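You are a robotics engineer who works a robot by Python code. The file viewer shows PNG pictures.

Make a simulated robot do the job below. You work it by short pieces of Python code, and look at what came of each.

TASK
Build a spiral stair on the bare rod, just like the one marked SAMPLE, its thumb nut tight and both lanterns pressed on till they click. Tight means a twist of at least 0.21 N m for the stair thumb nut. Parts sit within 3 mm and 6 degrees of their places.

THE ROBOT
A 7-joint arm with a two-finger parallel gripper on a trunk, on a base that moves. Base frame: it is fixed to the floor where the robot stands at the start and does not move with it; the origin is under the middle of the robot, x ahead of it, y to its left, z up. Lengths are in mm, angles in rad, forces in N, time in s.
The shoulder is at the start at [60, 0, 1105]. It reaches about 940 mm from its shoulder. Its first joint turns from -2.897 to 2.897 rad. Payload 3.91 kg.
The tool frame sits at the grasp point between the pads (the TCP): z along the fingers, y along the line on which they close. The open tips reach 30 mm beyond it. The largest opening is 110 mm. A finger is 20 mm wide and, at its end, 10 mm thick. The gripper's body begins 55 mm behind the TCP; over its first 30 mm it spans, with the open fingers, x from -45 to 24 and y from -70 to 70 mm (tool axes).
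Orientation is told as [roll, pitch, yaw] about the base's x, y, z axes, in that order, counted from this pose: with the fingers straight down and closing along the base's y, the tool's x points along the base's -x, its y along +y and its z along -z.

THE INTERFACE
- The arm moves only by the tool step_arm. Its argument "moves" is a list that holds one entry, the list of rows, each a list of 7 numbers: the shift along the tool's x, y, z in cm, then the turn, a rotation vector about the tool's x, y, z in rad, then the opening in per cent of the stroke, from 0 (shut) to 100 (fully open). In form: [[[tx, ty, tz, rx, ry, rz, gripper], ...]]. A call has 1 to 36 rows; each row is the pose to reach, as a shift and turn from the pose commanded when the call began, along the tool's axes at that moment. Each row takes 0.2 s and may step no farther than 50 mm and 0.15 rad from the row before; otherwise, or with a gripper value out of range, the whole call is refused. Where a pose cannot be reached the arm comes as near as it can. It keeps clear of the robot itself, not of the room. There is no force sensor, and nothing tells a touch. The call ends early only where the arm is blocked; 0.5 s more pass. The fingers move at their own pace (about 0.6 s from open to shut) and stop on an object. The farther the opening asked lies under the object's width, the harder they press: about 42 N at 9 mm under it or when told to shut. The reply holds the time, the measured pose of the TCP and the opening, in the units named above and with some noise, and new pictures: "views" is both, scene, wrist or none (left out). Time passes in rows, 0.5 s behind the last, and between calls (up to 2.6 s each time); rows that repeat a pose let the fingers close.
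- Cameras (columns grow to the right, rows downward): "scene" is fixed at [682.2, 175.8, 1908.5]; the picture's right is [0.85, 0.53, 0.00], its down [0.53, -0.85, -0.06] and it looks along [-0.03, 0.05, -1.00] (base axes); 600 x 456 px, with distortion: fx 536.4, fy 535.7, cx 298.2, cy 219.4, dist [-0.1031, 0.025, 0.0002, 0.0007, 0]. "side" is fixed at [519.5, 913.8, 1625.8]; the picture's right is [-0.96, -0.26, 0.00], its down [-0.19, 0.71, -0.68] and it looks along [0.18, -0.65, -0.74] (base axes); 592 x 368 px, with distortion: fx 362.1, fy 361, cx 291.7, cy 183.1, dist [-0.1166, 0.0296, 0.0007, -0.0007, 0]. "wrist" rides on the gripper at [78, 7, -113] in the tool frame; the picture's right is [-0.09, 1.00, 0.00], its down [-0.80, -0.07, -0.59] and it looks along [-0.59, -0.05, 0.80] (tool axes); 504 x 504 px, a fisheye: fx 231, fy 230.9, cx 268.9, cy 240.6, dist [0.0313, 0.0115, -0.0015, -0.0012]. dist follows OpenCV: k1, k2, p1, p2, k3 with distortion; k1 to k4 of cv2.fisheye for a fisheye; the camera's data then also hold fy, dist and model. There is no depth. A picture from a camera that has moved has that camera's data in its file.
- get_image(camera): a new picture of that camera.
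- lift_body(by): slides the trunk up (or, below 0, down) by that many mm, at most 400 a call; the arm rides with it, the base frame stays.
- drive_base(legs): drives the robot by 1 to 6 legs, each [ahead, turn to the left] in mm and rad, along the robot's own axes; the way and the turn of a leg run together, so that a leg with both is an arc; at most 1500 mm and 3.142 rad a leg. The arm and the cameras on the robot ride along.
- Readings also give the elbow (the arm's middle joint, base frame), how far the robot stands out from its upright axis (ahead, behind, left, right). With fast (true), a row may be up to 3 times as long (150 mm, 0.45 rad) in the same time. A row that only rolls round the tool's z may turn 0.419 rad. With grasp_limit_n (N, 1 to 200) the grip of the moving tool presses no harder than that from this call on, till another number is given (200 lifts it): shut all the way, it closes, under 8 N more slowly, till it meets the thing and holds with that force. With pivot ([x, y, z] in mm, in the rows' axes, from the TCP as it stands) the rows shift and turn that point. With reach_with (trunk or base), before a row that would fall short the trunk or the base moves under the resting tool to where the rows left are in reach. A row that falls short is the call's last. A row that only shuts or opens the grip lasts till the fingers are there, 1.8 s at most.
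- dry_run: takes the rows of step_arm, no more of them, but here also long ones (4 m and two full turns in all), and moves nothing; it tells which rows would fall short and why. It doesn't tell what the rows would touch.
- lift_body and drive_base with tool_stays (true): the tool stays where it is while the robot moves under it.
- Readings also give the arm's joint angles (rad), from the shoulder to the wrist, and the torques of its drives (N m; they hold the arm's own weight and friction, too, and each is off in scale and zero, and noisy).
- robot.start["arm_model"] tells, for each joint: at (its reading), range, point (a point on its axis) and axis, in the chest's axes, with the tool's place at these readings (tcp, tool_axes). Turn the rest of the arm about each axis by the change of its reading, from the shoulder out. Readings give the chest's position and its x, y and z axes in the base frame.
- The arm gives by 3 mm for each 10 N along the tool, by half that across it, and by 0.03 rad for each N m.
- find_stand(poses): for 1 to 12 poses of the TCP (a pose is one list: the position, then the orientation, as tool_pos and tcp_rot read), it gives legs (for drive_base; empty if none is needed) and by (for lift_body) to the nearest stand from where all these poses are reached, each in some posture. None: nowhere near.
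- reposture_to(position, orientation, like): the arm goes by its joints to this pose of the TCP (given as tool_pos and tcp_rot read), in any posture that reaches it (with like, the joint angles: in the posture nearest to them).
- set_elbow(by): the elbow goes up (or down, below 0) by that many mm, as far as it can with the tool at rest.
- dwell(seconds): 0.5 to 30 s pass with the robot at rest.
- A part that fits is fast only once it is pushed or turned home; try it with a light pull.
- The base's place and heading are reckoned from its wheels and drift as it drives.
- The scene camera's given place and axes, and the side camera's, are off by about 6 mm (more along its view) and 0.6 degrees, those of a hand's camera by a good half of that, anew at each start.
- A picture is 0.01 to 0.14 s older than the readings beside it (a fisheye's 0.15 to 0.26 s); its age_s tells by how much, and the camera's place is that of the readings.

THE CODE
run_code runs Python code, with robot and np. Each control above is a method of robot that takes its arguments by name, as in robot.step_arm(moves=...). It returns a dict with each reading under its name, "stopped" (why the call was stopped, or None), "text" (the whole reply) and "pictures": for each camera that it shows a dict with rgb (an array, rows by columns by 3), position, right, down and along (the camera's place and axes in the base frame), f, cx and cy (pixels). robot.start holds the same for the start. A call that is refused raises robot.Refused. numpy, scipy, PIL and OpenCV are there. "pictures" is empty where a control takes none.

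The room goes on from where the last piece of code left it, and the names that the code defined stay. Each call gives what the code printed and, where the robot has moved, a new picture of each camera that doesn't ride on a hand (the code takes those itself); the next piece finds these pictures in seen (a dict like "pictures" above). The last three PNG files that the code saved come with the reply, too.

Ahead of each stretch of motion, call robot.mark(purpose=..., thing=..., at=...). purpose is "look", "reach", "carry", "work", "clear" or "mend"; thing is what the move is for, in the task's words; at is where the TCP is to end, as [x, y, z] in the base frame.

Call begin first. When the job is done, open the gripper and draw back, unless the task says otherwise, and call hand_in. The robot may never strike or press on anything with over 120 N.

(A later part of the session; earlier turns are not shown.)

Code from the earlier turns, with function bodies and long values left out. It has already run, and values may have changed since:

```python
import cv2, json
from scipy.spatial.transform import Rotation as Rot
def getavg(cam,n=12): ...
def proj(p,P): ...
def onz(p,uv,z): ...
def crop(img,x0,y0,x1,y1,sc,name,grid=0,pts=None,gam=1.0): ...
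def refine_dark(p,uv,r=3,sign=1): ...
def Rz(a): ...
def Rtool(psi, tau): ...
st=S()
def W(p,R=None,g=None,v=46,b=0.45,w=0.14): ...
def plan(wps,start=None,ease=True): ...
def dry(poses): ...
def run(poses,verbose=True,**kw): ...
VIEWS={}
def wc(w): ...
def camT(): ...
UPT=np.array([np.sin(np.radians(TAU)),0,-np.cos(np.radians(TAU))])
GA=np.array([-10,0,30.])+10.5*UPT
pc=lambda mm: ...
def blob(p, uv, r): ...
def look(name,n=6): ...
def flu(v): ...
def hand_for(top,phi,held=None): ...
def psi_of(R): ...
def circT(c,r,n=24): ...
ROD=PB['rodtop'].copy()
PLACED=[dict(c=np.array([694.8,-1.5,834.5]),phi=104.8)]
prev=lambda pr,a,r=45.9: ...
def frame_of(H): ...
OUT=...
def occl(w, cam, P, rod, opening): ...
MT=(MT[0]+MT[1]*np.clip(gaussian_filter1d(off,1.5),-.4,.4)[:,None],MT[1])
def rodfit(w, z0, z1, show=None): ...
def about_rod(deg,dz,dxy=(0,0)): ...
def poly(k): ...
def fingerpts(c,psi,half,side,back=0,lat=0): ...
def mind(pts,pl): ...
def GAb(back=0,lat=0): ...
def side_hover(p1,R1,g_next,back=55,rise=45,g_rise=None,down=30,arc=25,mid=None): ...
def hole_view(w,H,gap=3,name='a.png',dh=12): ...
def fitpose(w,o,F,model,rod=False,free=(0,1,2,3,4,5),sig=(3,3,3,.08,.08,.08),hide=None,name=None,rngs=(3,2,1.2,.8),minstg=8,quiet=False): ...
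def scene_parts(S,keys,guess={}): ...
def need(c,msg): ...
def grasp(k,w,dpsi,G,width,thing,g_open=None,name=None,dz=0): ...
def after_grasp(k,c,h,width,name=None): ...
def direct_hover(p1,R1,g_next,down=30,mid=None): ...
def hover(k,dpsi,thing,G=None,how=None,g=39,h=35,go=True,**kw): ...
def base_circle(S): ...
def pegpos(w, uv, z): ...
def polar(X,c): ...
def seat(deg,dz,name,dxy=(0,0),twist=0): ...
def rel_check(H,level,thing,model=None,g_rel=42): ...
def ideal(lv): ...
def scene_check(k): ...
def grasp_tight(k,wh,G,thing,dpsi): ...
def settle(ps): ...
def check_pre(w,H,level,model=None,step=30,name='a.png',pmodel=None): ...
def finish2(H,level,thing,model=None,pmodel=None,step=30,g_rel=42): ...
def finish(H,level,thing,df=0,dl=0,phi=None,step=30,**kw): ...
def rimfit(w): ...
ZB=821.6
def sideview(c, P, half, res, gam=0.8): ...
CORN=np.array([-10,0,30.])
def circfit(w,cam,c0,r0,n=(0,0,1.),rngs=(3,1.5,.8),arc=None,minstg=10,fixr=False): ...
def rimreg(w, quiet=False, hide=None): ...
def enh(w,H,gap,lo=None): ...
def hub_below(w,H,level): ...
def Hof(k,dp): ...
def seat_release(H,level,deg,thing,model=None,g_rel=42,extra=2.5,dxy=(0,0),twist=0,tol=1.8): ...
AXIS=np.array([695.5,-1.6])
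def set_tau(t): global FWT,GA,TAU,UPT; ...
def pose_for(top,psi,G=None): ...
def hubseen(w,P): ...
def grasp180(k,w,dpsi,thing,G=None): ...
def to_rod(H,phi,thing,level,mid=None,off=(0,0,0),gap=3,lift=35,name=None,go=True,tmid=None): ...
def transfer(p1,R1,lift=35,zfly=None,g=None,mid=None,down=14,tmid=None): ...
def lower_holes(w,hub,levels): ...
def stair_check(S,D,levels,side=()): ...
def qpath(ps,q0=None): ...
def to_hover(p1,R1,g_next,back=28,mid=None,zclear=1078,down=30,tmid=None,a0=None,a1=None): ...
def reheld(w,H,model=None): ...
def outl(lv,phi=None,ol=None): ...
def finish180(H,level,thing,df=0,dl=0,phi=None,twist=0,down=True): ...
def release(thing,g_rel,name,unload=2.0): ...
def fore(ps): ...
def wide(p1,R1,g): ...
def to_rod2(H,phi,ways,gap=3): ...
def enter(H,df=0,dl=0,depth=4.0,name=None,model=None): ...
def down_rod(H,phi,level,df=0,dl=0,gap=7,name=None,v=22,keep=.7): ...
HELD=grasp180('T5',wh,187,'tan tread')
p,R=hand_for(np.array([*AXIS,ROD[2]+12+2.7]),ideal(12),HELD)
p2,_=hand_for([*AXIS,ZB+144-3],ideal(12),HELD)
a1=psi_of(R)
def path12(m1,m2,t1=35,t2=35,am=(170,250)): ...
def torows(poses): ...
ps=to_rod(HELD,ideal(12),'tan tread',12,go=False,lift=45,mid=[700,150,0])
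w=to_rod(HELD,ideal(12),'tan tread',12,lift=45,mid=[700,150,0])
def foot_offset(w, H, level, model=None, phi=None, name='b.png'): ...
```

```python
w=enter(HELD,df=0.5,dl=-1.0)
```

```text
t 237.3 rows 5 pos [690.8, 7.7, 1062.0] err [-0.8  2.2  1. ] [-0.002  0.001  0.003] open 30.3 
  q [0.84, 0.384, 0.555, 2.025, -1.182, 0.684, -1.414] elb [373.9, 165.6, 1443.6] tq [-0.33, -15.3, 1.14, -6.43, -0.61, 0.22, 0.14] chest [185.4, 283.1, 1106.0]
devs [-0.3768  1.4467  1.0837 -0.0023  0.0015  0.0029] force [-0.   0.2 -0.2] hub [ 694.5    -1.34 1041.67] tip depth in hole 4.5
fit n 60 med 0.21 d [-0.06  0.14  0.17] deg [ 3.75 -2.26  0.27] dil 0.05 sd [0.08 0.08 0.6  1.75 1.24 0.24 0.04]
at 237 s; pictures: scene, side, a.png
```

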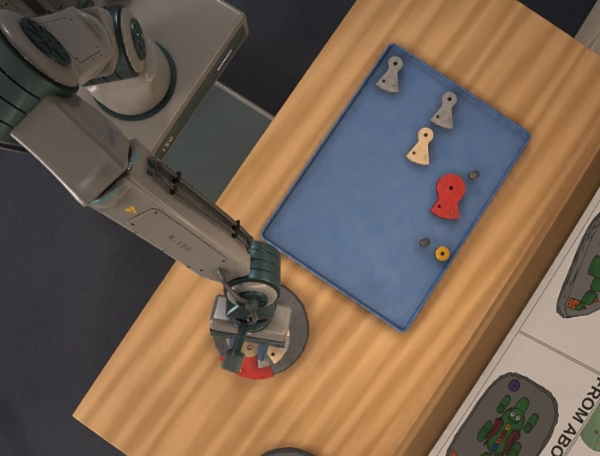

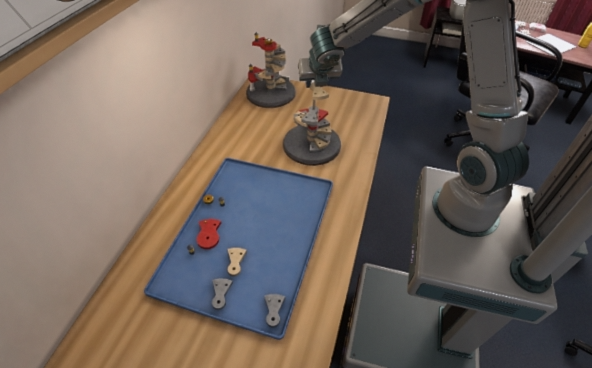

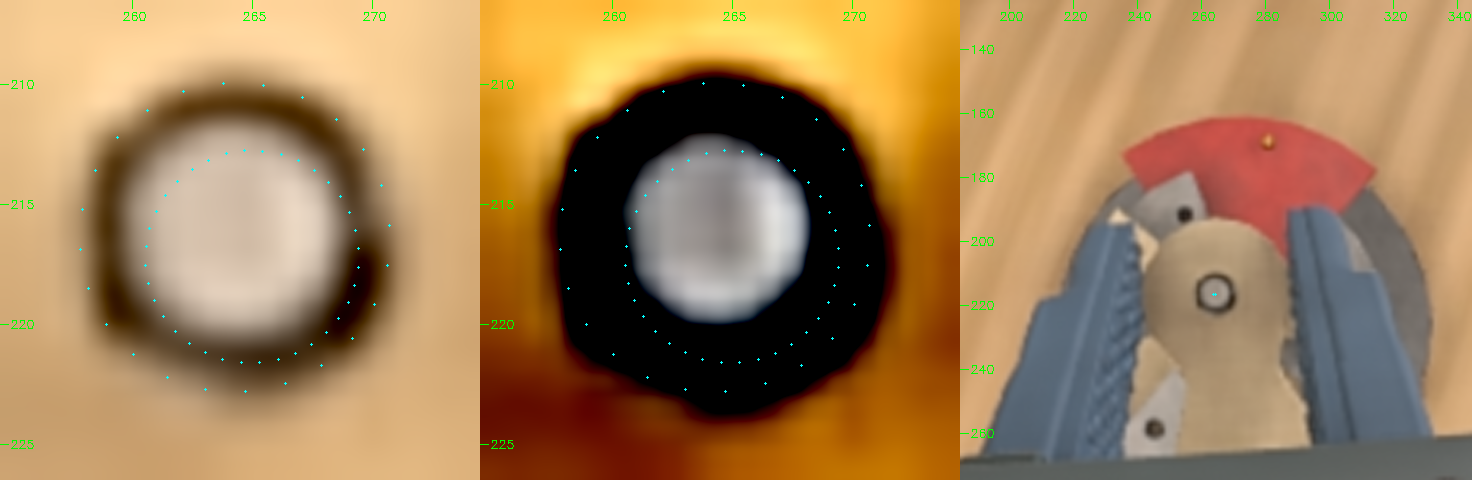

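```python
finish180(HELD,12,'tan tread',phi=104.6)
```

```text
7 ('forearm 177 body 26 fingers 10 ikerr 0.0', array([ 0.51,  0.47,  0.16,  2.07, -1.32,  0.51, -1.19]))
t 238.9 rows 7 pos [691.7, 6.2, 993.9] err [-0.3  0.3  2.1] [-0.002  0.001  0.003] open 30.3 
  q [0.775, 0.517, 0.485, 2.068, -1.442, 0.648, -1.138] elb [409.7, 138.6, 1417.1] tq [0.2, -17.25, 1.38, -5.75, -0.42, 0.4, 0.02] chest [185.4, 283.1, 1106.3]
[ 0.5236 -0.0537  2.0581 -0.0028  0.002   0.0034]
hub at [695.53  -2.11 973.18] hole at [683.84  42.27 973.1 ]
fit n 40 med 0.21 d [-0.1   0.27  0.  ] deg [0.   0.   0.11] dil -0.06 sd [0.07 0.06 0.21 0.04]
  level 6 [45.9, 253.73] ideal 254.6 size [2.  2.1]
  level 7 [45.15, 314.14] ideal 314.6 size [1.9 2.1]
t 240.2 rows 5 pos [691.7, 6.6, 985.4] err [-0.3  0.7  2.2] [-0.005  0.001  0.003] open 30.3 
  q [0.764, 0.531, 0.473, 2.075, -1.475, 0.648, -1.103] elb [415.4, 137.6, 1416.8] tq [0.02, -15.39, 1.39, -4.37, -0.1, 0.2, 0.07] chest [185.2, 283.2, 1106.3]
[-0.122   0.1774  2.8727 -0.0064  0.0028  0.0031]
force [ 0.6 -0.8  3.2]
top z 965.23 965.6
fit n 41 med 0.19 d [-0.16  0.26  0.  ] deg [0.   0.   0.05] dil -0.08 sd [0.07 0.06 0.22 0.04]
phi seated 104.78890375762055
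t 241.3 rows 5 pos [691.6, 8.1, 998.2] err [-0.4  2.2  1. ] [-0.005  0.001  0.001] open 42.3 
  q [0.773, 0.503, 0.485, 2.07, -1.424, 0.649, -1.152] elb [408.5, 141.6, 1423.4] tq [0.4, -17.22, 1.62, -5.19, -0.45, 0.37, 0.04] chest [185.3, 283.1, 1106.3]
fit n 39 med 0.15 d [-0.54  0.54  0.  ] deg [ 0.    0.   -0.41] dil 0.22 sd [0.08 0.07 0.19 0.04]
placed {'c': array([695.11213486,  -2.25745462, 965.6       ]), 'phi': np.float64(104.19002717563474)}
at 241 s; pictures: scene, side, a.png, b.png
```

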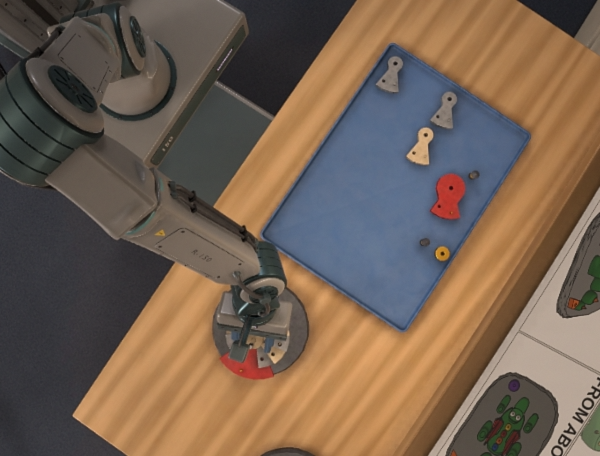

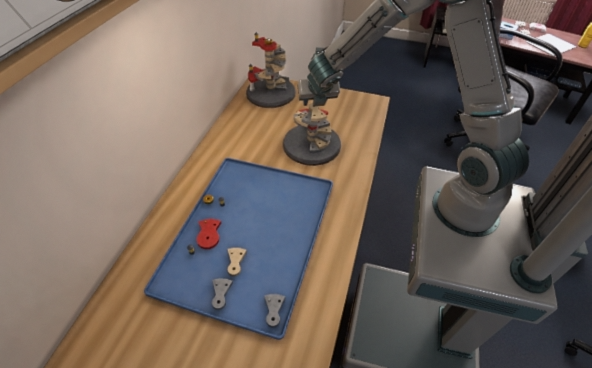

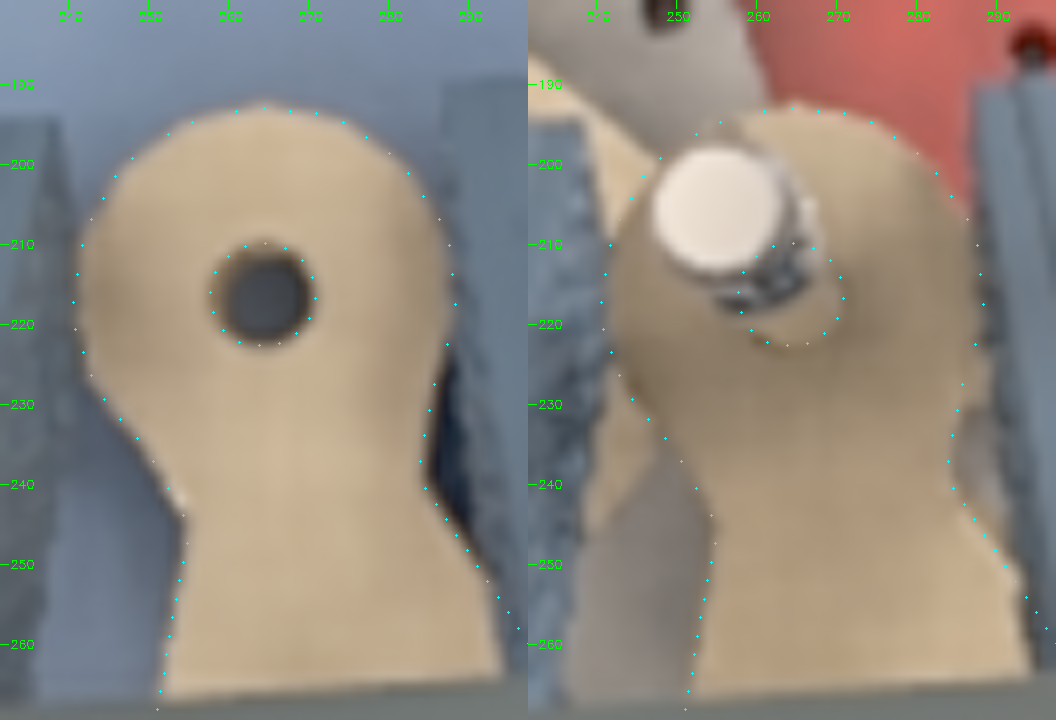

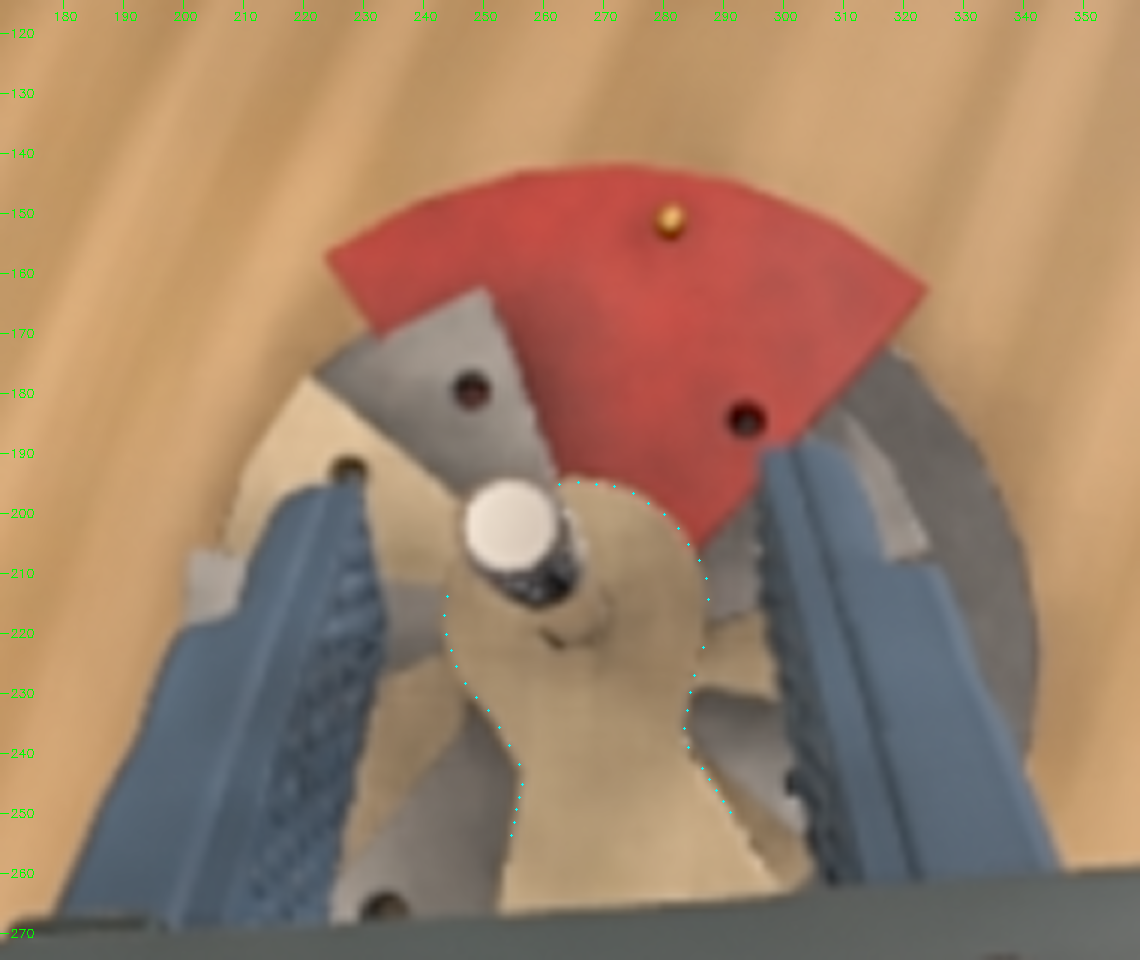

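```python
scene_check('G3')
ps=hover('G3',15,'grey tread',how=side_hover,back=50,rise=45,arc=0,mid=[730,330,1010],go=False);print(np.c_[np.array([p for p,_,_ in ps]),fore(ps),qpath(ps)[:,5]*100].round(0))
wh=hover('G3',15,'grey tread',how=side_hover,back=50,rise=45,arc=0,mid=[730,330,1010])
S_=getavg('scene',4);D_=getavg('side',4);stair_check(S_,D_,range(6,13),side=(12,11,10))
```

```text
scene G3 [0.2 0.2 0. ] 46.0 -0.2
19 every row is in reach ('forearm 208 body 56 fingers 21 ikerr 0.0', array([-0.73,  1.2 ,  0.04,  0.98, -0.58,  1.34, -0.82]))
[[ 684.   25. 1015.  208.  640.  133. 1183.   63.]
 [ 676.   60. 1040.  251.  631.  169. 1208.   65.]
 [ 684.  104. 1036.  279.  641.  213. 1204.   70.]
 [ 693.  148. 1031.  310.  651.  258. 1199.   76.]
 [ 702.  191. 1026.  344.  662.  302. 1194.   81.]
 [ 710.  235. 1020.  381.  672.  346. 1188.   87.]
 [ 719.  279. 1013.  419.  682.  390. 1181.   93.]
 [ 727.  322. 1004.  456.  691.  434. 1172.   98.]
 [ 735.  365.  993.  490.  700.  478. 1161.  102.]
 [ 742.  408.  980.  519.  709.  521. 1148.  107.]
 [ 749.  450.  965.  544.  717.  563. 1133.  111.]
 [ 755.  491.  950.  565.  725.  605. 1118.  116.]
 [ 762.  533.  934.  583.  733.  647. 1102.  122.]
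 [ 768.  575.  919.  603.  741.  689. 1087.  129.]
 [ 774.  614.  903.  621.  748.  728. 1070.  137.]
 [ 775.  619.  882.  624.  749.  734. 1050.  136.]
 [ 775.  619.  876.  625.  749.  734. 1044.  134.]
 [ 775.  619.  873.  626.  749.  734. 1041.  134.]
 [ 775.  619.  872.  627.  749.  734. 1040.  133.]]
19 every row is in reach ('forearm 208 body 56 fingers 21 ikerr 0.0', array([-0.73,  1.2 ,  0.04,  0.98, -0.58,  1.34, -0.82]))
t 245.4 rows 19 pos [775.8, 619.7, 871.8] err [ 0.5  0.4 -0.4] [-0.001 -0.001  0.001] open 39.4 
  q [-0.485, 1.279, 0.616, 0.974, -1.086, 1.541, -0.635] elb [565.7, 468.1, 1186.9] tq [0.24, -27.79, 3.19, -4.87, -0.52, 0.46, 0.1] chest [185.4, 283.3, 1105.6]
6 [ 0.3 -0.2] [45.24, 254.76] ideal 254.6 
7 [0.  0.3] [45.12, 315.59] ideal 314.6 
8 [-0.3  0.3] [45.33, 345.84] ideal 344.6 
9 [-0.3  0.5] [46.0, 16.29] ideal 14.6 
10 [-0.5  0.7] [46.59, 46.36] ideal 44.6 dz 1.5 [0.8, 0.8]
11 [-0.5  0.7] [47.24, 75.66] ideal 74.6 dz -1.6 [0.5, 0.5]
12 [0.1 1. ] [47.64, 103.95] ideal 104.6 dz -1.6 [0.2, 0.2]
at 245 s; pictures: scene, side, c.png
```

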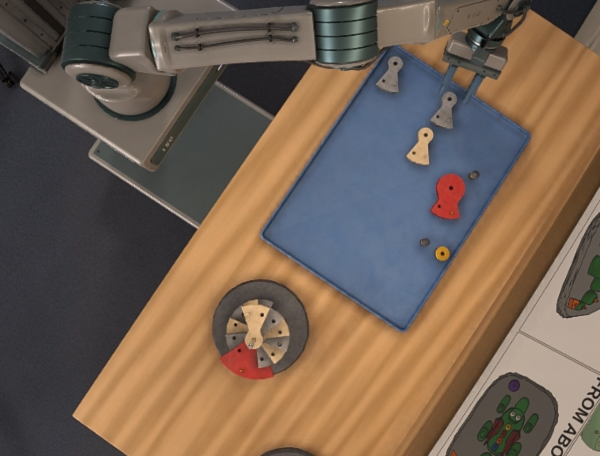

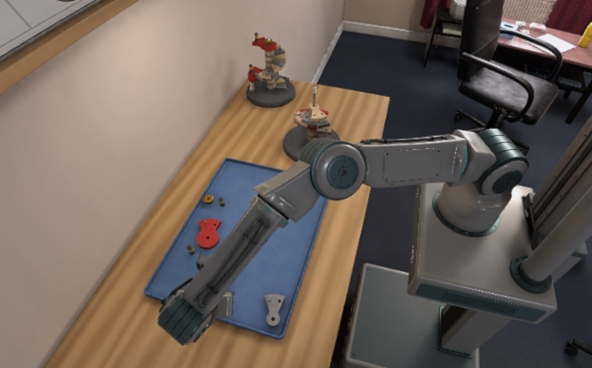

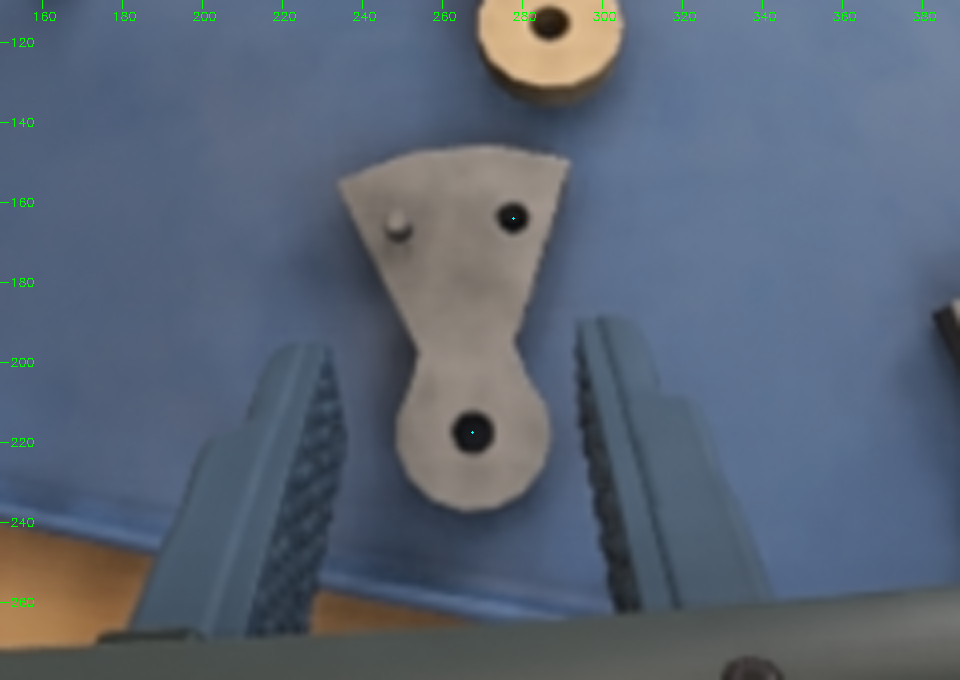

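```python
PLACED[-1]=dict(c=np.array([*AXIS,ZB+144]),phi=104.2)
HELD=grasp('G3',wh,15,GA,32,'grey tread')
ps=to_rod(HELD,ideal(13),'grey tread',13,go=False);print(np.c_[np.array([p for p,_,_ in ps]),fore(ps),[psi_of(R) for _,R,_ in ps],qpath(ps)[:,5]*100].round(0))
```

```text
seen [777.31 609.36 817.37] 45.99 -91.79
t 247.0 rows 6 pos [774.8, 619.6, 836.7] err [0.4 0.2 0.3] [-0.002 -0.003  0.   ] open 30.2 
  q [-0.501, 1.339, 0.592, 0.951, -1.1, 1.499, -0.625] elb [569.0, 476.7, 1162.6] tq [-0.42, -26.84, 3.01, -4.5, -0.31, 0.34, 0.07] chest [185.4, 283.3, 1105.6]
plane from scale -18.26 from arm -19.01
expected [ 10.5    0.1  -19.01] [ 54.92 -11.81 -19.09] held [ 10.91  -0.24 -18.64] [ 55.5  -11.6  -18.64] corner z 0.69
22 every row is in reach ('forearm 232 body 88 fingers 11 ikerr 0.0', array([ 0.51,  0.88, -0.06,  1.03,  0.03,  1.84, -0.04]))
[[ 774.  619.  854.  583.  748.  734. 1022.  283.  146.]
 [ 772.  602.  884.  585.  753.  718. 1052.  279.  145.]
 [ 768.  565.  911.  574.  765.  683. 1079.  272.  144.]
 [ 764.  528.  938.  563.  777.  645. 1106.  264.  144.]
 [ 760.  492.  965.  551.  789.  606. 1133.  256.  146.]
 [ 756.  455.  992.  540.  800.  564. 1160.  248.  148.]
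 [ 752.  418. 1018.  524.  811.  520. 1186.  240.  152.]
 [ 748.  381. 1041.  503.  820.  474. 1208.  232.  155.]
 [ 744.  344. 1059.  478.  828.  426. 1227.  224.  159.]
 [ 740.  307. 1074.  449.  835.  376. 1242.  216.  162.]
 [ 736.  270. 1085.  417.  839.  325. 1253.  208.  166.]
 [ 731.  232. 1093.  384.  842.  273. 1261.  200.  169.]
 [ 727.  195. 1097.  351.  842.  220. 1265.  192.  171.]
 [ 723.  158. 1097.  320.  840.  167. 1265.  184.  173.]
 [ 719.  121. 1096.  292.  836.  114. 1264.  176.  176.]
 [ 715.   84. 1094.  271.  830.   60. 1262.  168.  179.]
 [ 711.   47. 1093.  258.  822.    7. 1261.  160.  183.]
 [ 707.   10. 1092.  252.  811.  -45. 1260.  153.  187.]
 [ 705.   -7. 1077.  240.  805.  -68. 1245.  149.  187.]
 [ 705.   -7. 1071.  235.  805.  -68. 1239.  149.  185.]
 [ 705.   -7. 1068.  232.  805.  -68. 1236.  149.  184.]
 [ 705.   -7. 1067.  232.  805.  -68. 1235.  149.  184.]]
at 247 s; pictures: scene, side, b.png
```

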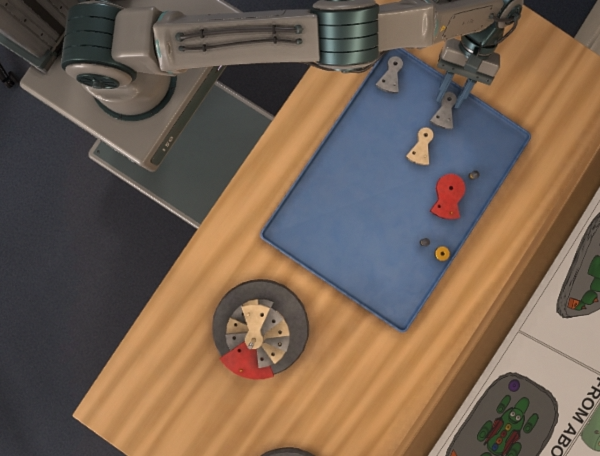

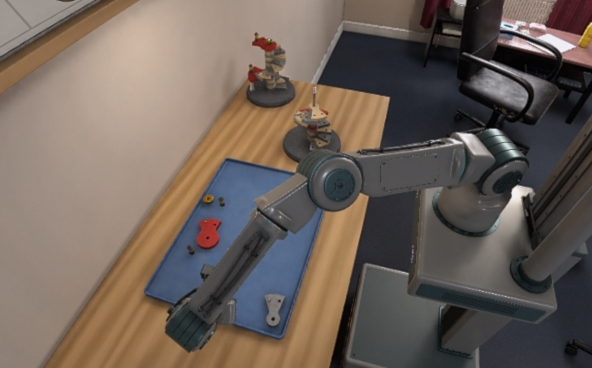

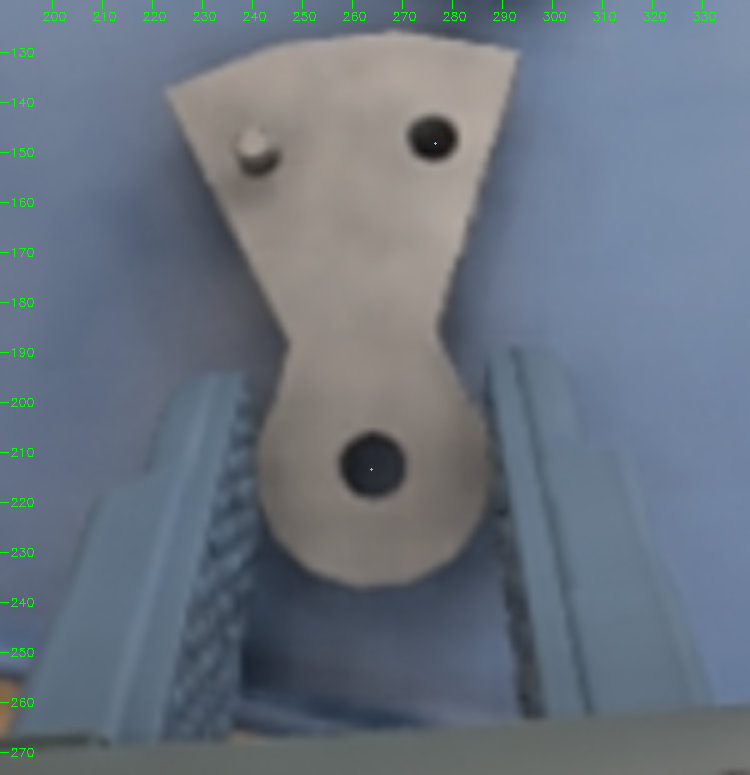

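```python
def enh(w,H,gap,lo=None):
    u,v=H['uv'][0].round().astype(int);I=w['f32'][v-9:v+11,u-9:u+11]
    if lo is None: lo,hi=np.percentile(I,1),np.percentile(I,99)
    else: m=np.median(w['f32'][v+1:v+5,u-2:u+4].reshape(-1,3),0);lo,hi=m-35,m+45
    J=np.zeros_like(w['f32']);J[v-9:v+11,u-9:u+11]=(I-lo)/(hi-lo)*255
    return crop(J,u-9,v-9,u+11,v+11,24,None,5,np.r_[proj(camT(),circT(H['c'],4.3)),proj(camT(),circT(H['c']-(12+gap)*UPT,3.9 if gap>0 else 3.2,36))],gam=.8)
w=to_rod(HELD,ideal(13),'grey tread',13)
```

```text
22 every row is in reach ('forearm 232 body 88 fingers 11 ikerr 0.0', array([ 0.51,  0.88, -0.06,  1.03,  0.03,  1.84, -0.04]))
t 251.6 rows 22 pos [705.2, -7.0, 1068.4] err [0.5 0.4 0.9] [ 0.003 -0.001  0.004] open 30.3 
  q [0.696, 0.902, 0.325, 1.026, -0.194, 1.855, 0.115] elb [498.0, 82.8, 1312.1] tq [0.24, -25.5, 1.44, -6.1, 0.01, 0.67, 0.11] chest [185.4, 283.0, 1105.7]
[ 0.3314 -0.1197  1.0643  0.0027 -0.002   0.0041]
hub at [ 695.75   -1.69 1049.57] axis by pose: fwd 0.26 left 0.05
at 252 s; pictures: scene, side, a.png
```

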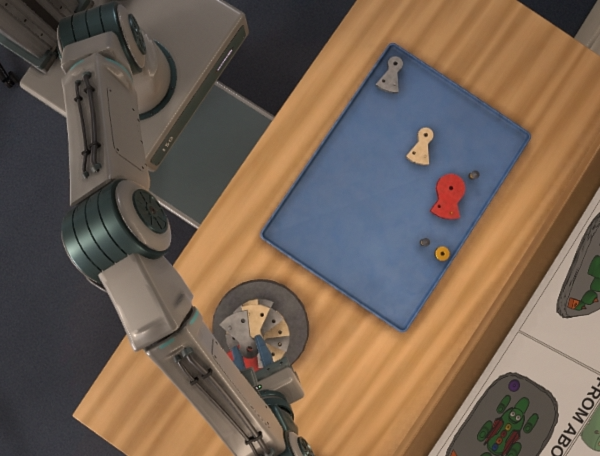

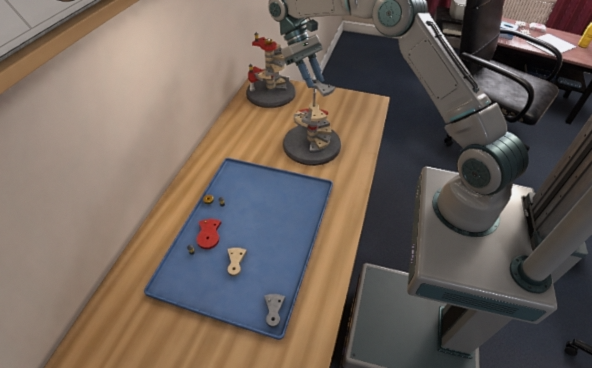

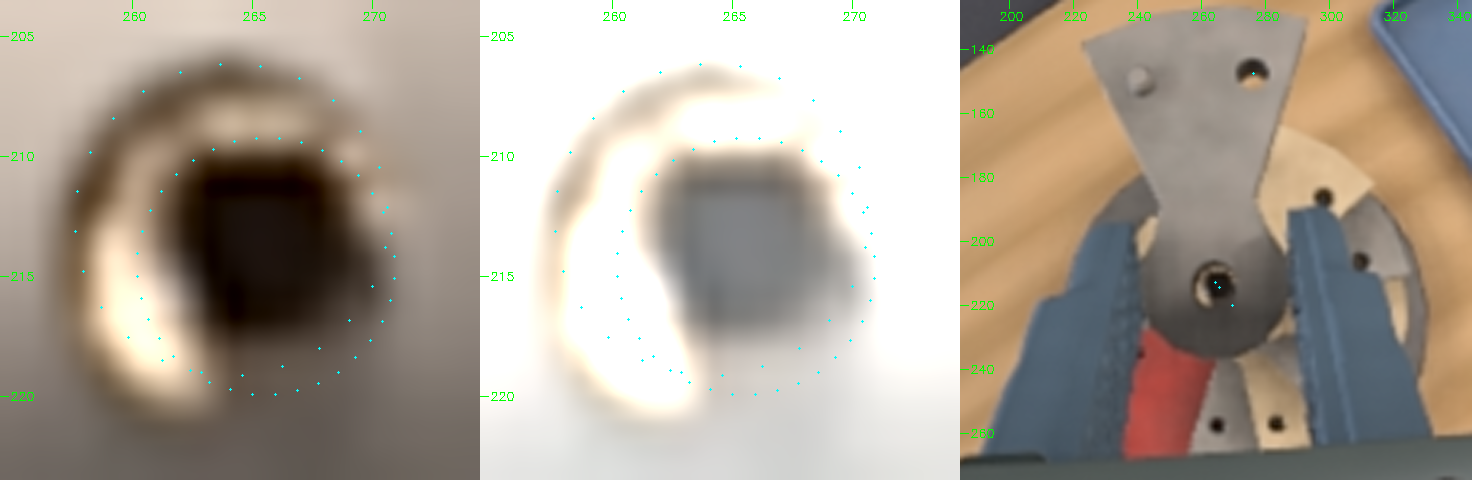

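```python
w=enter(HELD,df=0.0,dl=-0.35)
```

```text
t 252.9 rows 4 pos [705.2, -6.5, 1059.8] err [0.3 0.6 0.3] [ 0.003 -0.003  0.005] open 30.2 
  q [0.696, 0.906, 0.323, 1.044, -0.194, 1.836, 0.117] elb [498.3, 79.7, 1311.9] tq [0.38, -25.73, 1.59, -6.54, 0.13, 0.68, 0.11] chest [185.4, 283.0, 1105.8]
devs [-0.0465  1.2602  1.1262  0.0031 -0.0024  0.0056] force [-0.6  0.1 -0.9] hub [ 695.71   -0.32 1041.64] tip depth in hole 4.5
fit n 145 med 0.23 d [-0.38 -0.05  0.79] deg [-0.76 -0.21  0.15] dil -0.27 sd [0.07 0.05 0.47 0.29 0.36 0.07 0.04]
at 253 s; pictures: scene, side, a.png
```

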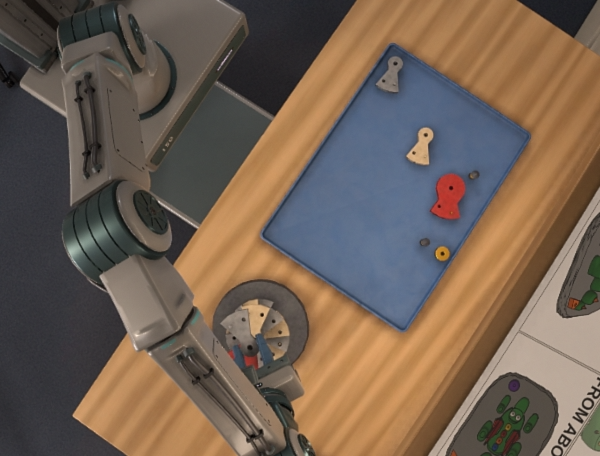

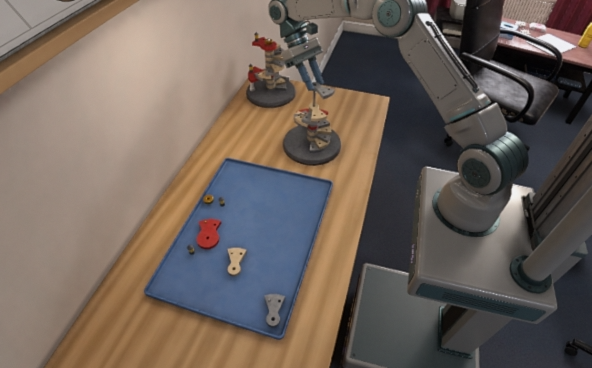

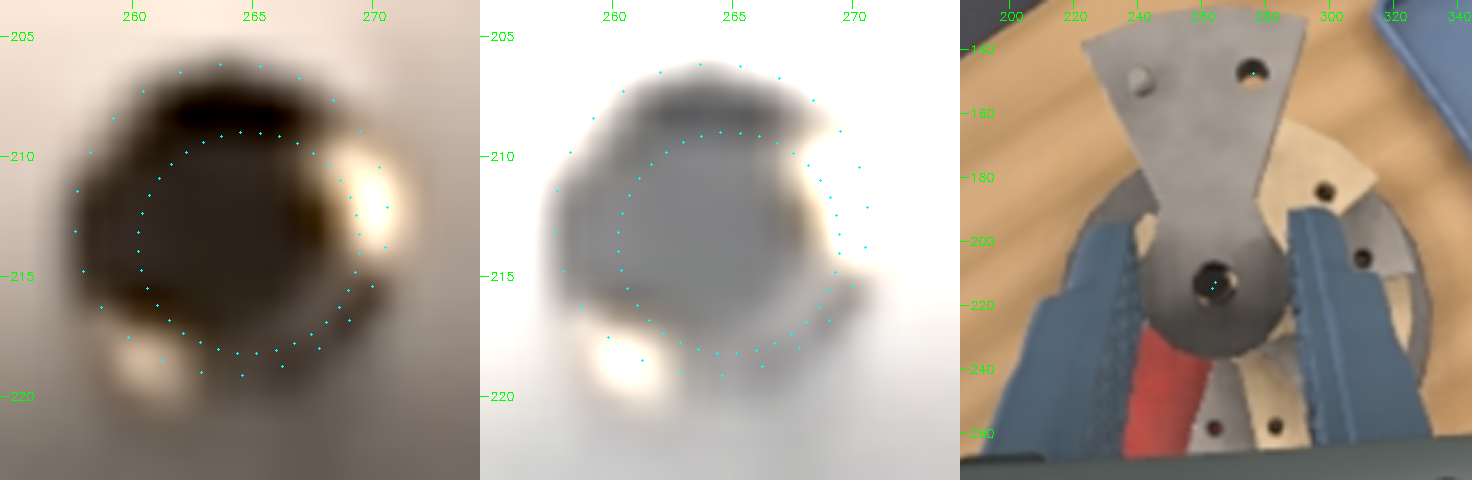

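```python
print(finish(HELD,13,'grey tread'))
```

```text
7 ('forearm 179 body 35 fingers 11 ikerr 0.0', array([ 0.57,  0.95,  0.05,  1.09, -0.04,  1.71,  0.01]))
t 254.4 rows 7 pos [703.8, -6.1, 1003.3] err [-1.   1.2  1.1] [ 0.003 -0.003  0.005] open 30.2 
  q [0.693, 0.965, 0.305, 1.094, -0.201, 1.726, 0.119] elb [507.5, 75.7, 1291.6] tq [-0.12, -26.57, 2.01, -5.91, 0.32, 0.8, 0.09] chest [185.6, 282.7, 1105.6]
[-0.2252  0.7564  1.1317  0.0026 -0.0019  0.0039]
hub at [695.45  -0.83 984.35] hole at [663.04  31.84 984.37]
held 6dof: fit n 84 med 0.22 d [-0.51  0.24 14.5 ] deg [-17.13   7.37   2.91] dil -0.02 sd [0.1  0.11 0.75 0.7  0.59 0.11 0.11]
held flat: fit n 56 med 0.25 d [-0.3  -0.11  0.  ] deg [0.  0.  3.3] dil -0.33 sd [0.1  0.08 0.11 0.05]
held phi 138.07 ideal 134.6 hub [695.6   -0.89 984.35]
prev: fit n 49 med 0.22 d [ 0.03  0.02 -5.67] deg [0.   0.   0.39] dil 0.01 sd [0.09 0.08 0.31 0.12 0.04]
{'c': array([695.5722041 ,  -0.86848042, 959.93430178]), 'phi': np.float64(104.58823965262556)}
mismatch in tread axes [ -0.06  -2.73 -24.43]
Traceback (most recent call last):
  File "code130", line 1, in <module>
    print(finish(HELD,13,'grey tread'))
          ~~~~~~^^^^^^^^^^^^^^^^^^^^^^
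  File "code60", line 29, in finish
    down_rod(H,phi,level,df=df,dl=dl,keep=.5);return finish2(H,level,thing,step=step,**kw)
                                                     ~~~~~~~^^^^^^^^^^^^^^^^^^^^^^^^^^^^^^
  File "code60", line 23, in finish2
    need(np.abs(r['tilt'][:2]).max()<3 and r['shift']<1.0 and abs(r['mm'][0])<1.2 and abs(r['mm'][1])<1.5 and abs(r['mm'][2]+19)<5.5,'before seating')
    ~~~~^^^^^^^^^^^^^^^^^^^^^^^^^^^^^^^^^^^^^^^^^^^^^^^^^^^^^^^^^^^^^^^^^^^^^^^^^^^^^^^^^^^^^^^^^^^^^^^^^^^^^^^^^^^^^^^^^^^^^^^^^^^^^^^^^^^^^^^^^^^^^^
  File "code51", line 4, in need
    if not c: raise RuntimeError('CHECK FAILED: '+msg)
              ^^^^^^^^^^^^^^^^^^^^^^^^^^^^^^^^^^^^^^^^
RuntimeError: CHECK FAILED: before seating
at 254 s; pictures: scene, side, a.png
```

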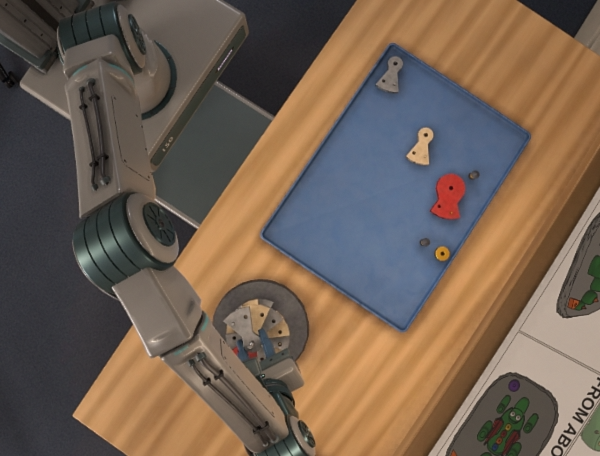

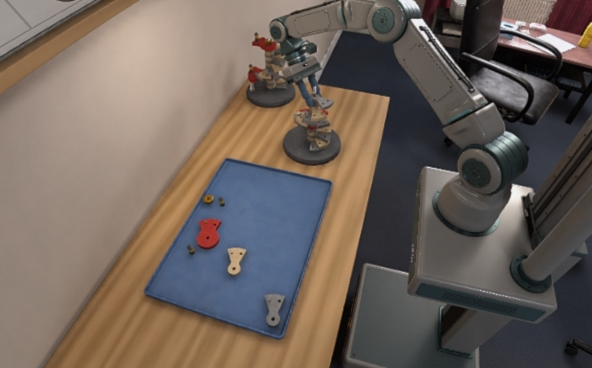

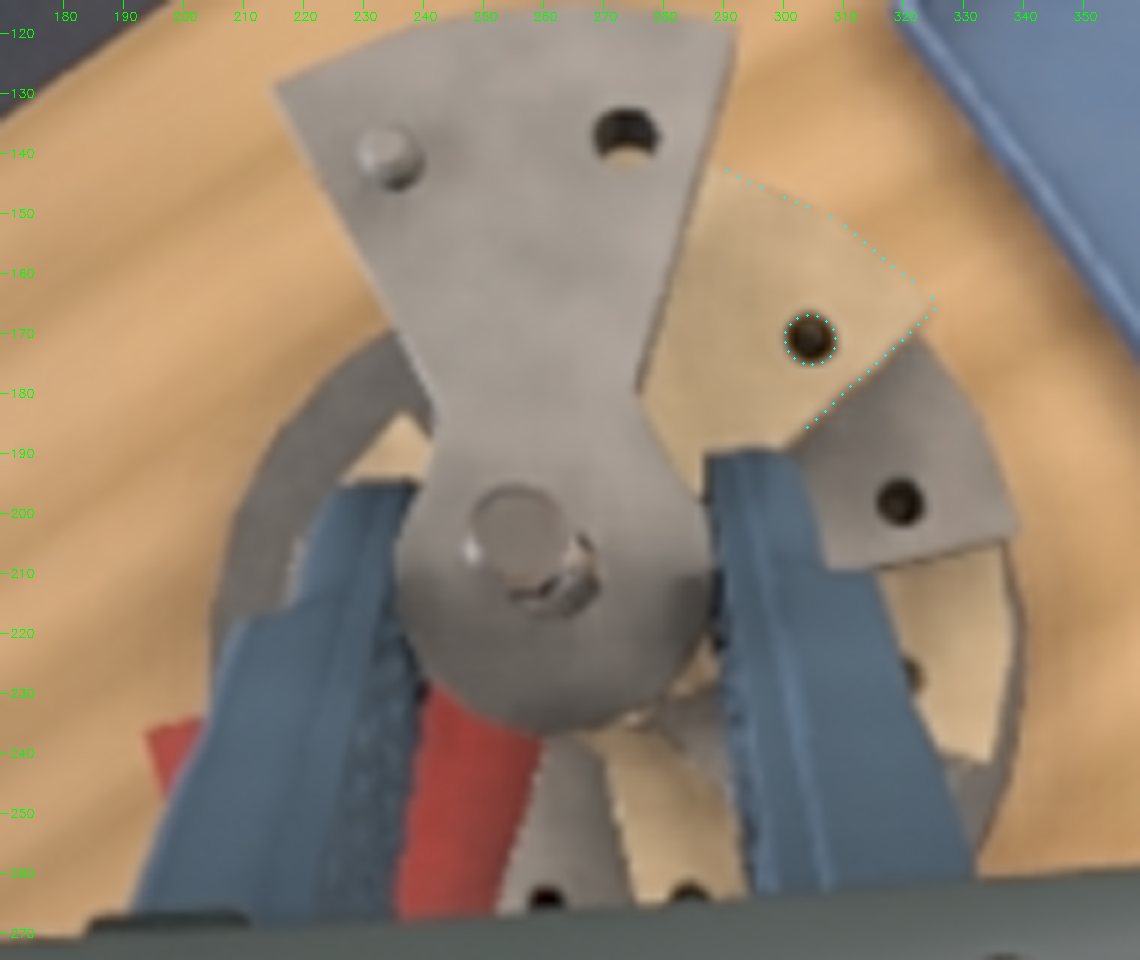

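```python
w=look('d2G3',16);o,F=frame_of(HELD);pe,Re=w['pose']
for up in (14,18,22):
    o1,F1=fitpose(w,o+up*UPT,F@Rz(1),MT,rod=True,name='b.png' if up==18 else None,sig=(4,4,4,.05,.05,.1))
    Fw=Re@F1;print(flu(o1).round(2),flu(F1[:,2]).round(3),(pe+Re@o1).round(2),np.degrees(np.arctan2(Fw[1,0],Fw[0,0])))
print('corner',(pe+Re@CORN)[2]);lower_holes(w,pe+Re@o1,range(8,13))
# rod silhouette radius along its height, from earlier close views
for n in ('dG8','xG8','dG7','xG7'):
    v=VIEWS[n];print(n,[(z,round(float(rodfit(v,z,z+5)[1]),2)) for z in (995,1002,1007,1012,1017,1022,1027)])
v=VIEWS['xG8'];crop(v['f32'],215,100,285,200,11,'a.png',10,proj(wc(v),[[*AXIS,z] for z in (1034,1024,1014,1004)]),gam=.8);
print([k for k in VIEWS])
```

```text
fit n 132 med 0.27 d [-0.17  0.79  0.9 ] deg [-1.36 -2.09 -0.57] dil -0.16 sd [0.08 0.09 0.44 0.27 0.41 0.1  0.04]
[10.93  0.56 -3.73] [-0.03   0.032  0.999] [695.    -1.54 999.25] 135.23606912300426
fit n 129 med 0.27 d [-0.18  0.72 -2.85] deg [-1.26 -1.86 -0.51] dil -0.17 sd [0.08 0.09 0.48 0.27 0.44 0.11 0.04]
[10.9   0.5  -3.49] [-0.026  0.029  0.999] [695.05  -1.5  999.49] 135.290706546482
fit n 128 med 0.26 d [-0.18  0.75 -6.96] deg [-1.29 -1.97 -0.54] dil -0.17 sd [0.08 0.09 0.47 0.27 0.43 0.11 0.04]
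[10.91  0.53 -3.6 ] [-0.028  0.03   0.999] [695.03  -1.52 999.38] 135.26284355146177
corner 972.6716149697028
  level 11 [45.45, 73.47] ideal 74.6 size [2.  2.1]
  level 12 [45.02, 103.08] ideal 104.6 size [2.  2.1]
dG8 [(995, 3.98), (1002, 4.01), (1007, 2.47), (1012, 2.49), (1017, 2.3), (1022, 3.66), (1027, 2.14)]
xG8 [(995, 4.01), (1002, 4.05), (1007, 2.33), (1012, 2.79), (1017, 2.3), (1022, 3.23), (1027, 2.23)]
dG7 [(995, 3.94), (1002, 3.91), (1007, 1.13), (1012, 2.09), (1017, 2.66), (1022, 2.07), (1027, 2.81)]
xG7 [(995, 4.01), (1002, 2.77), (1007, 1.81), (1012, 2.48), (1017, 1.96), (1022, 3.17), (1027, 2.8)]
['w1', 'w2', 'w3', 'w4', 'w5', 'w6', 'w7', 'w8', 'w9', 'w10', 'w11', 'w12', 'gT6', 'rT6', 'dT6', 'sT6', 'xT6', 'mT6', 'x2T6', 'hG2', 'gG2', 'rG2', 'dG2', 'sG2', 'xG2', 'hT2', 'gT2', 'rT2', 'm2', 'dT2', 'sT2', 'xT2', 'hG5', 'gG5', 'rG5', 'dG5', 'sG5', 'xG5', 'hP', 'gP', 'dP', 'sP', 'xP', 'hL', 'gL', 'rL', 'dL', 'sL', 'xL', 'hG4', 'gG4', 'rG4', 'dG4', 'sG4', 'xG4', 'hT4', 'gT4', 'rT4', 'dT4', 'sT4', 'xT4', 'hG8', 'gG8', 'rG8', 'dG8', 'sG8', 'xG8', 'hT3', 'gT3', 'rT3', 'dT3', 'd2T3', 'mT3', 'm2T3', 'sT3', 'xT3', 'hG7', 'gG7', 'rG7', 'eG7', 'dG7', 'sG7', 'xG7', 'hT5', 'gT5', 'rT5', 'eT5', 'dT5', 'sT5', 'xT5', 'hG3', 'gG3', 'rG3', 'eG3', 'dG3', 'd2G3']
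at 254 s; pictures: b.png, a.png
```

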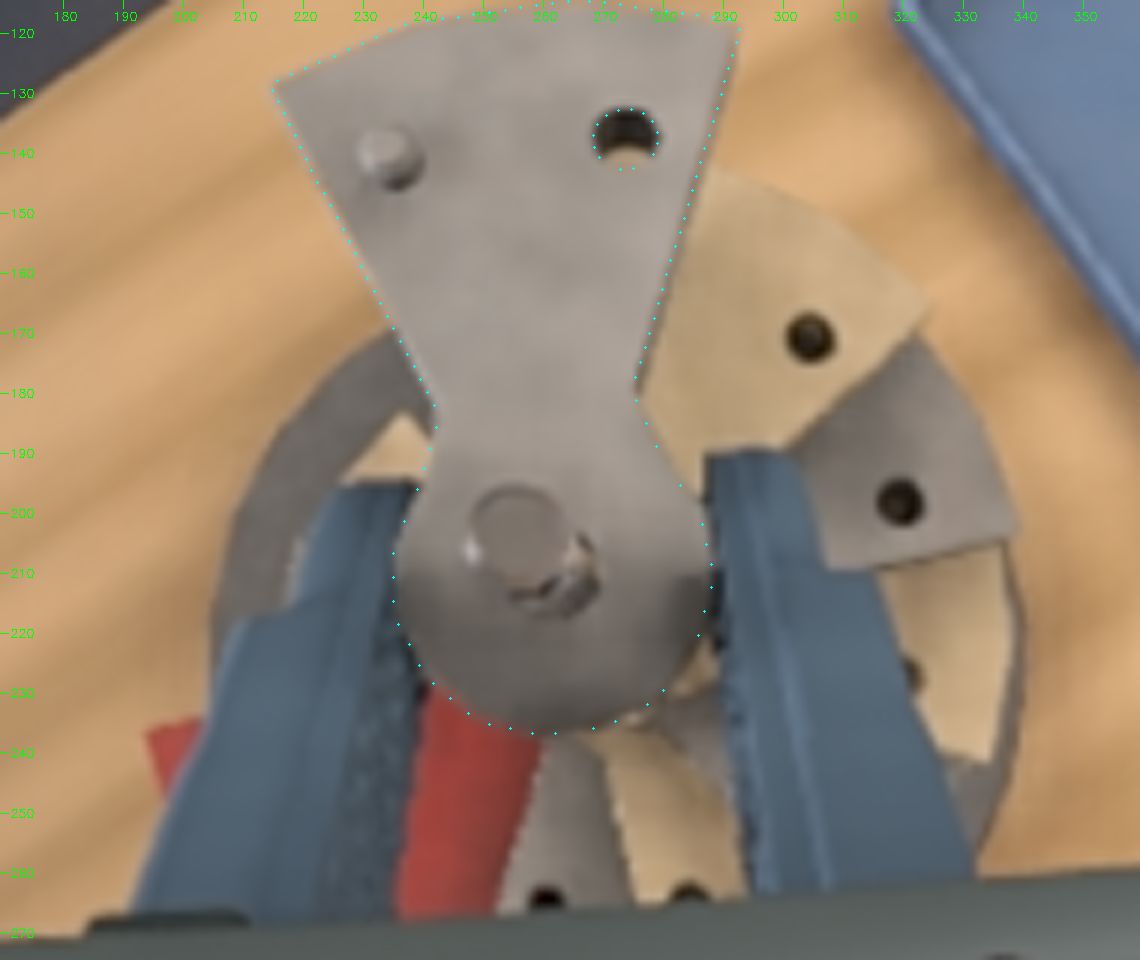

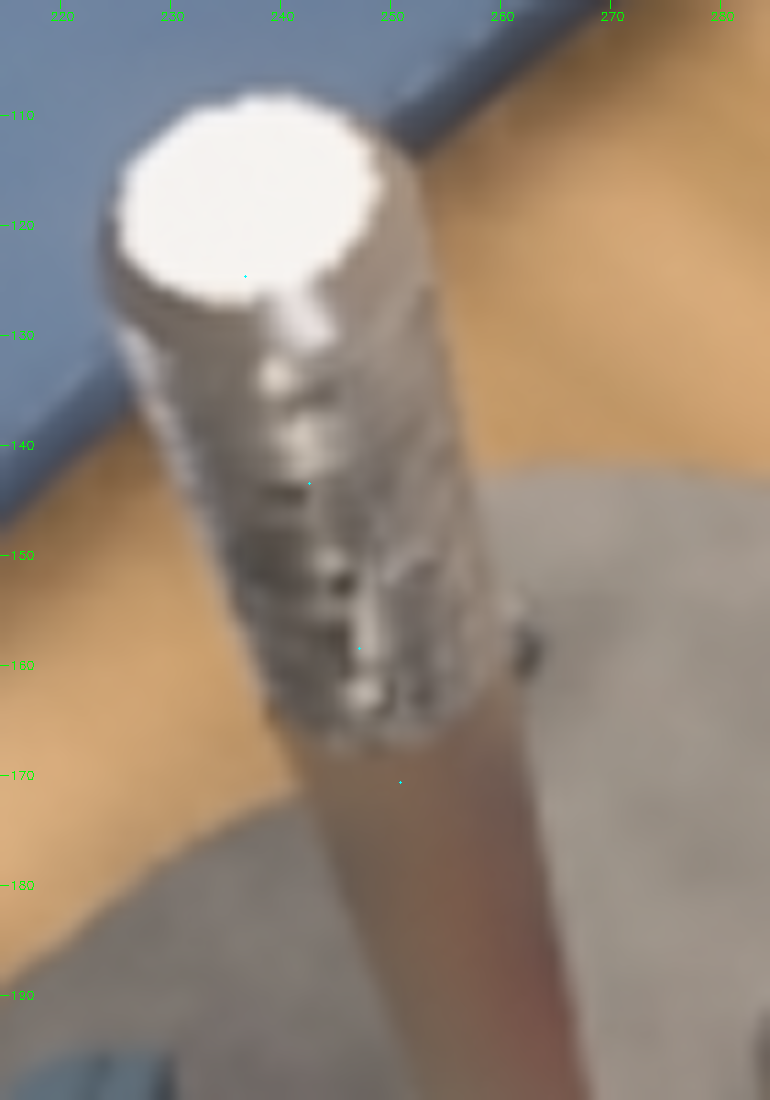

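```python
robot.mark(purpose='mend',thing='grey tread',at=[float(v) for v in st.p+[0,0,-5]])
p,R=about_rod(-0.9,-5.0)
ps=settle(plan([W(p,R,v=4)]));ps+=[(p,R,pc(36))]*2
run(ps);w=look('mG3',12);pe,Re=w['pose'];print('corner z',(pe+Re@CORN)[2],'level 12 top',ZB+144)
for up in (0,5):
    o1,F1=fitpose(w,o+up*UPT,F,MT,rod=True,name='b.png' if up==0 else None,sig=(4,4,6,.1,.1,.1))
    Fw=Re@F1;print(flu(o1).round(2),flu(F1[:,2]).round(3),(pe+Re@o1).round(2),np.degrees(np.arctan2(Fw[1,0],Fw[0,0])))
lower_holes(w,pe+Re@o1,range(8,13))
D5=getavg('side',8);crop(D5['f32'],285,75,345,150,12,'a.png',10);
```

```text
t 255.8 rows 6 pos [704.1, -6.3, 999.1] err [-0.6  1.1  1.9] [ 0.    -0.002 -0.001] open 35.9 
  q [0.695, 0.967, 0.302, 1.103, -0.192, 1.712, 0.133] elb [505.7, 73.8, 1290.1] tq [0.38, -25.34, 1.53, -6.09, 0.07, 0.7, 0.07] chest [185.4, 283.1, 1105.8]
corner z 968.5325604188616 level 12 top 965.6
fit n 126 med 0.2 d [-0.94  1.73 -3.38] deg [-5.45  0.21  0.82] dil -0.03 sd [0.08 0.07 0.45 0.33 0.38 0.08 0.03]
[ 10.43   1.67 -22.01] [0.026 0.091 0.995] [694.67  -2.52 976.83] 134.55277366672178
fit n 103 med 0.23 d [-1.16  0.97 -7.19] deg [16.27  0.26  1.65] dil -0.05 sd [0.08 0.08 0.53 0.89 0.5  0.09 0.04]
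[ 10.02   0.98 -20.83] [-0.061 -0.274  0.96 ] [695.37  -2.15 978.01] 135.4079843203832
  level 11 [45.74, 74.67] ideal 74.6 size [2.1 2.2]
  level 12 [45.78, 104.55] ideal 104.6 size [2.  2.1]
at 256 s; pictures: scene, side, b.png, a.png
```

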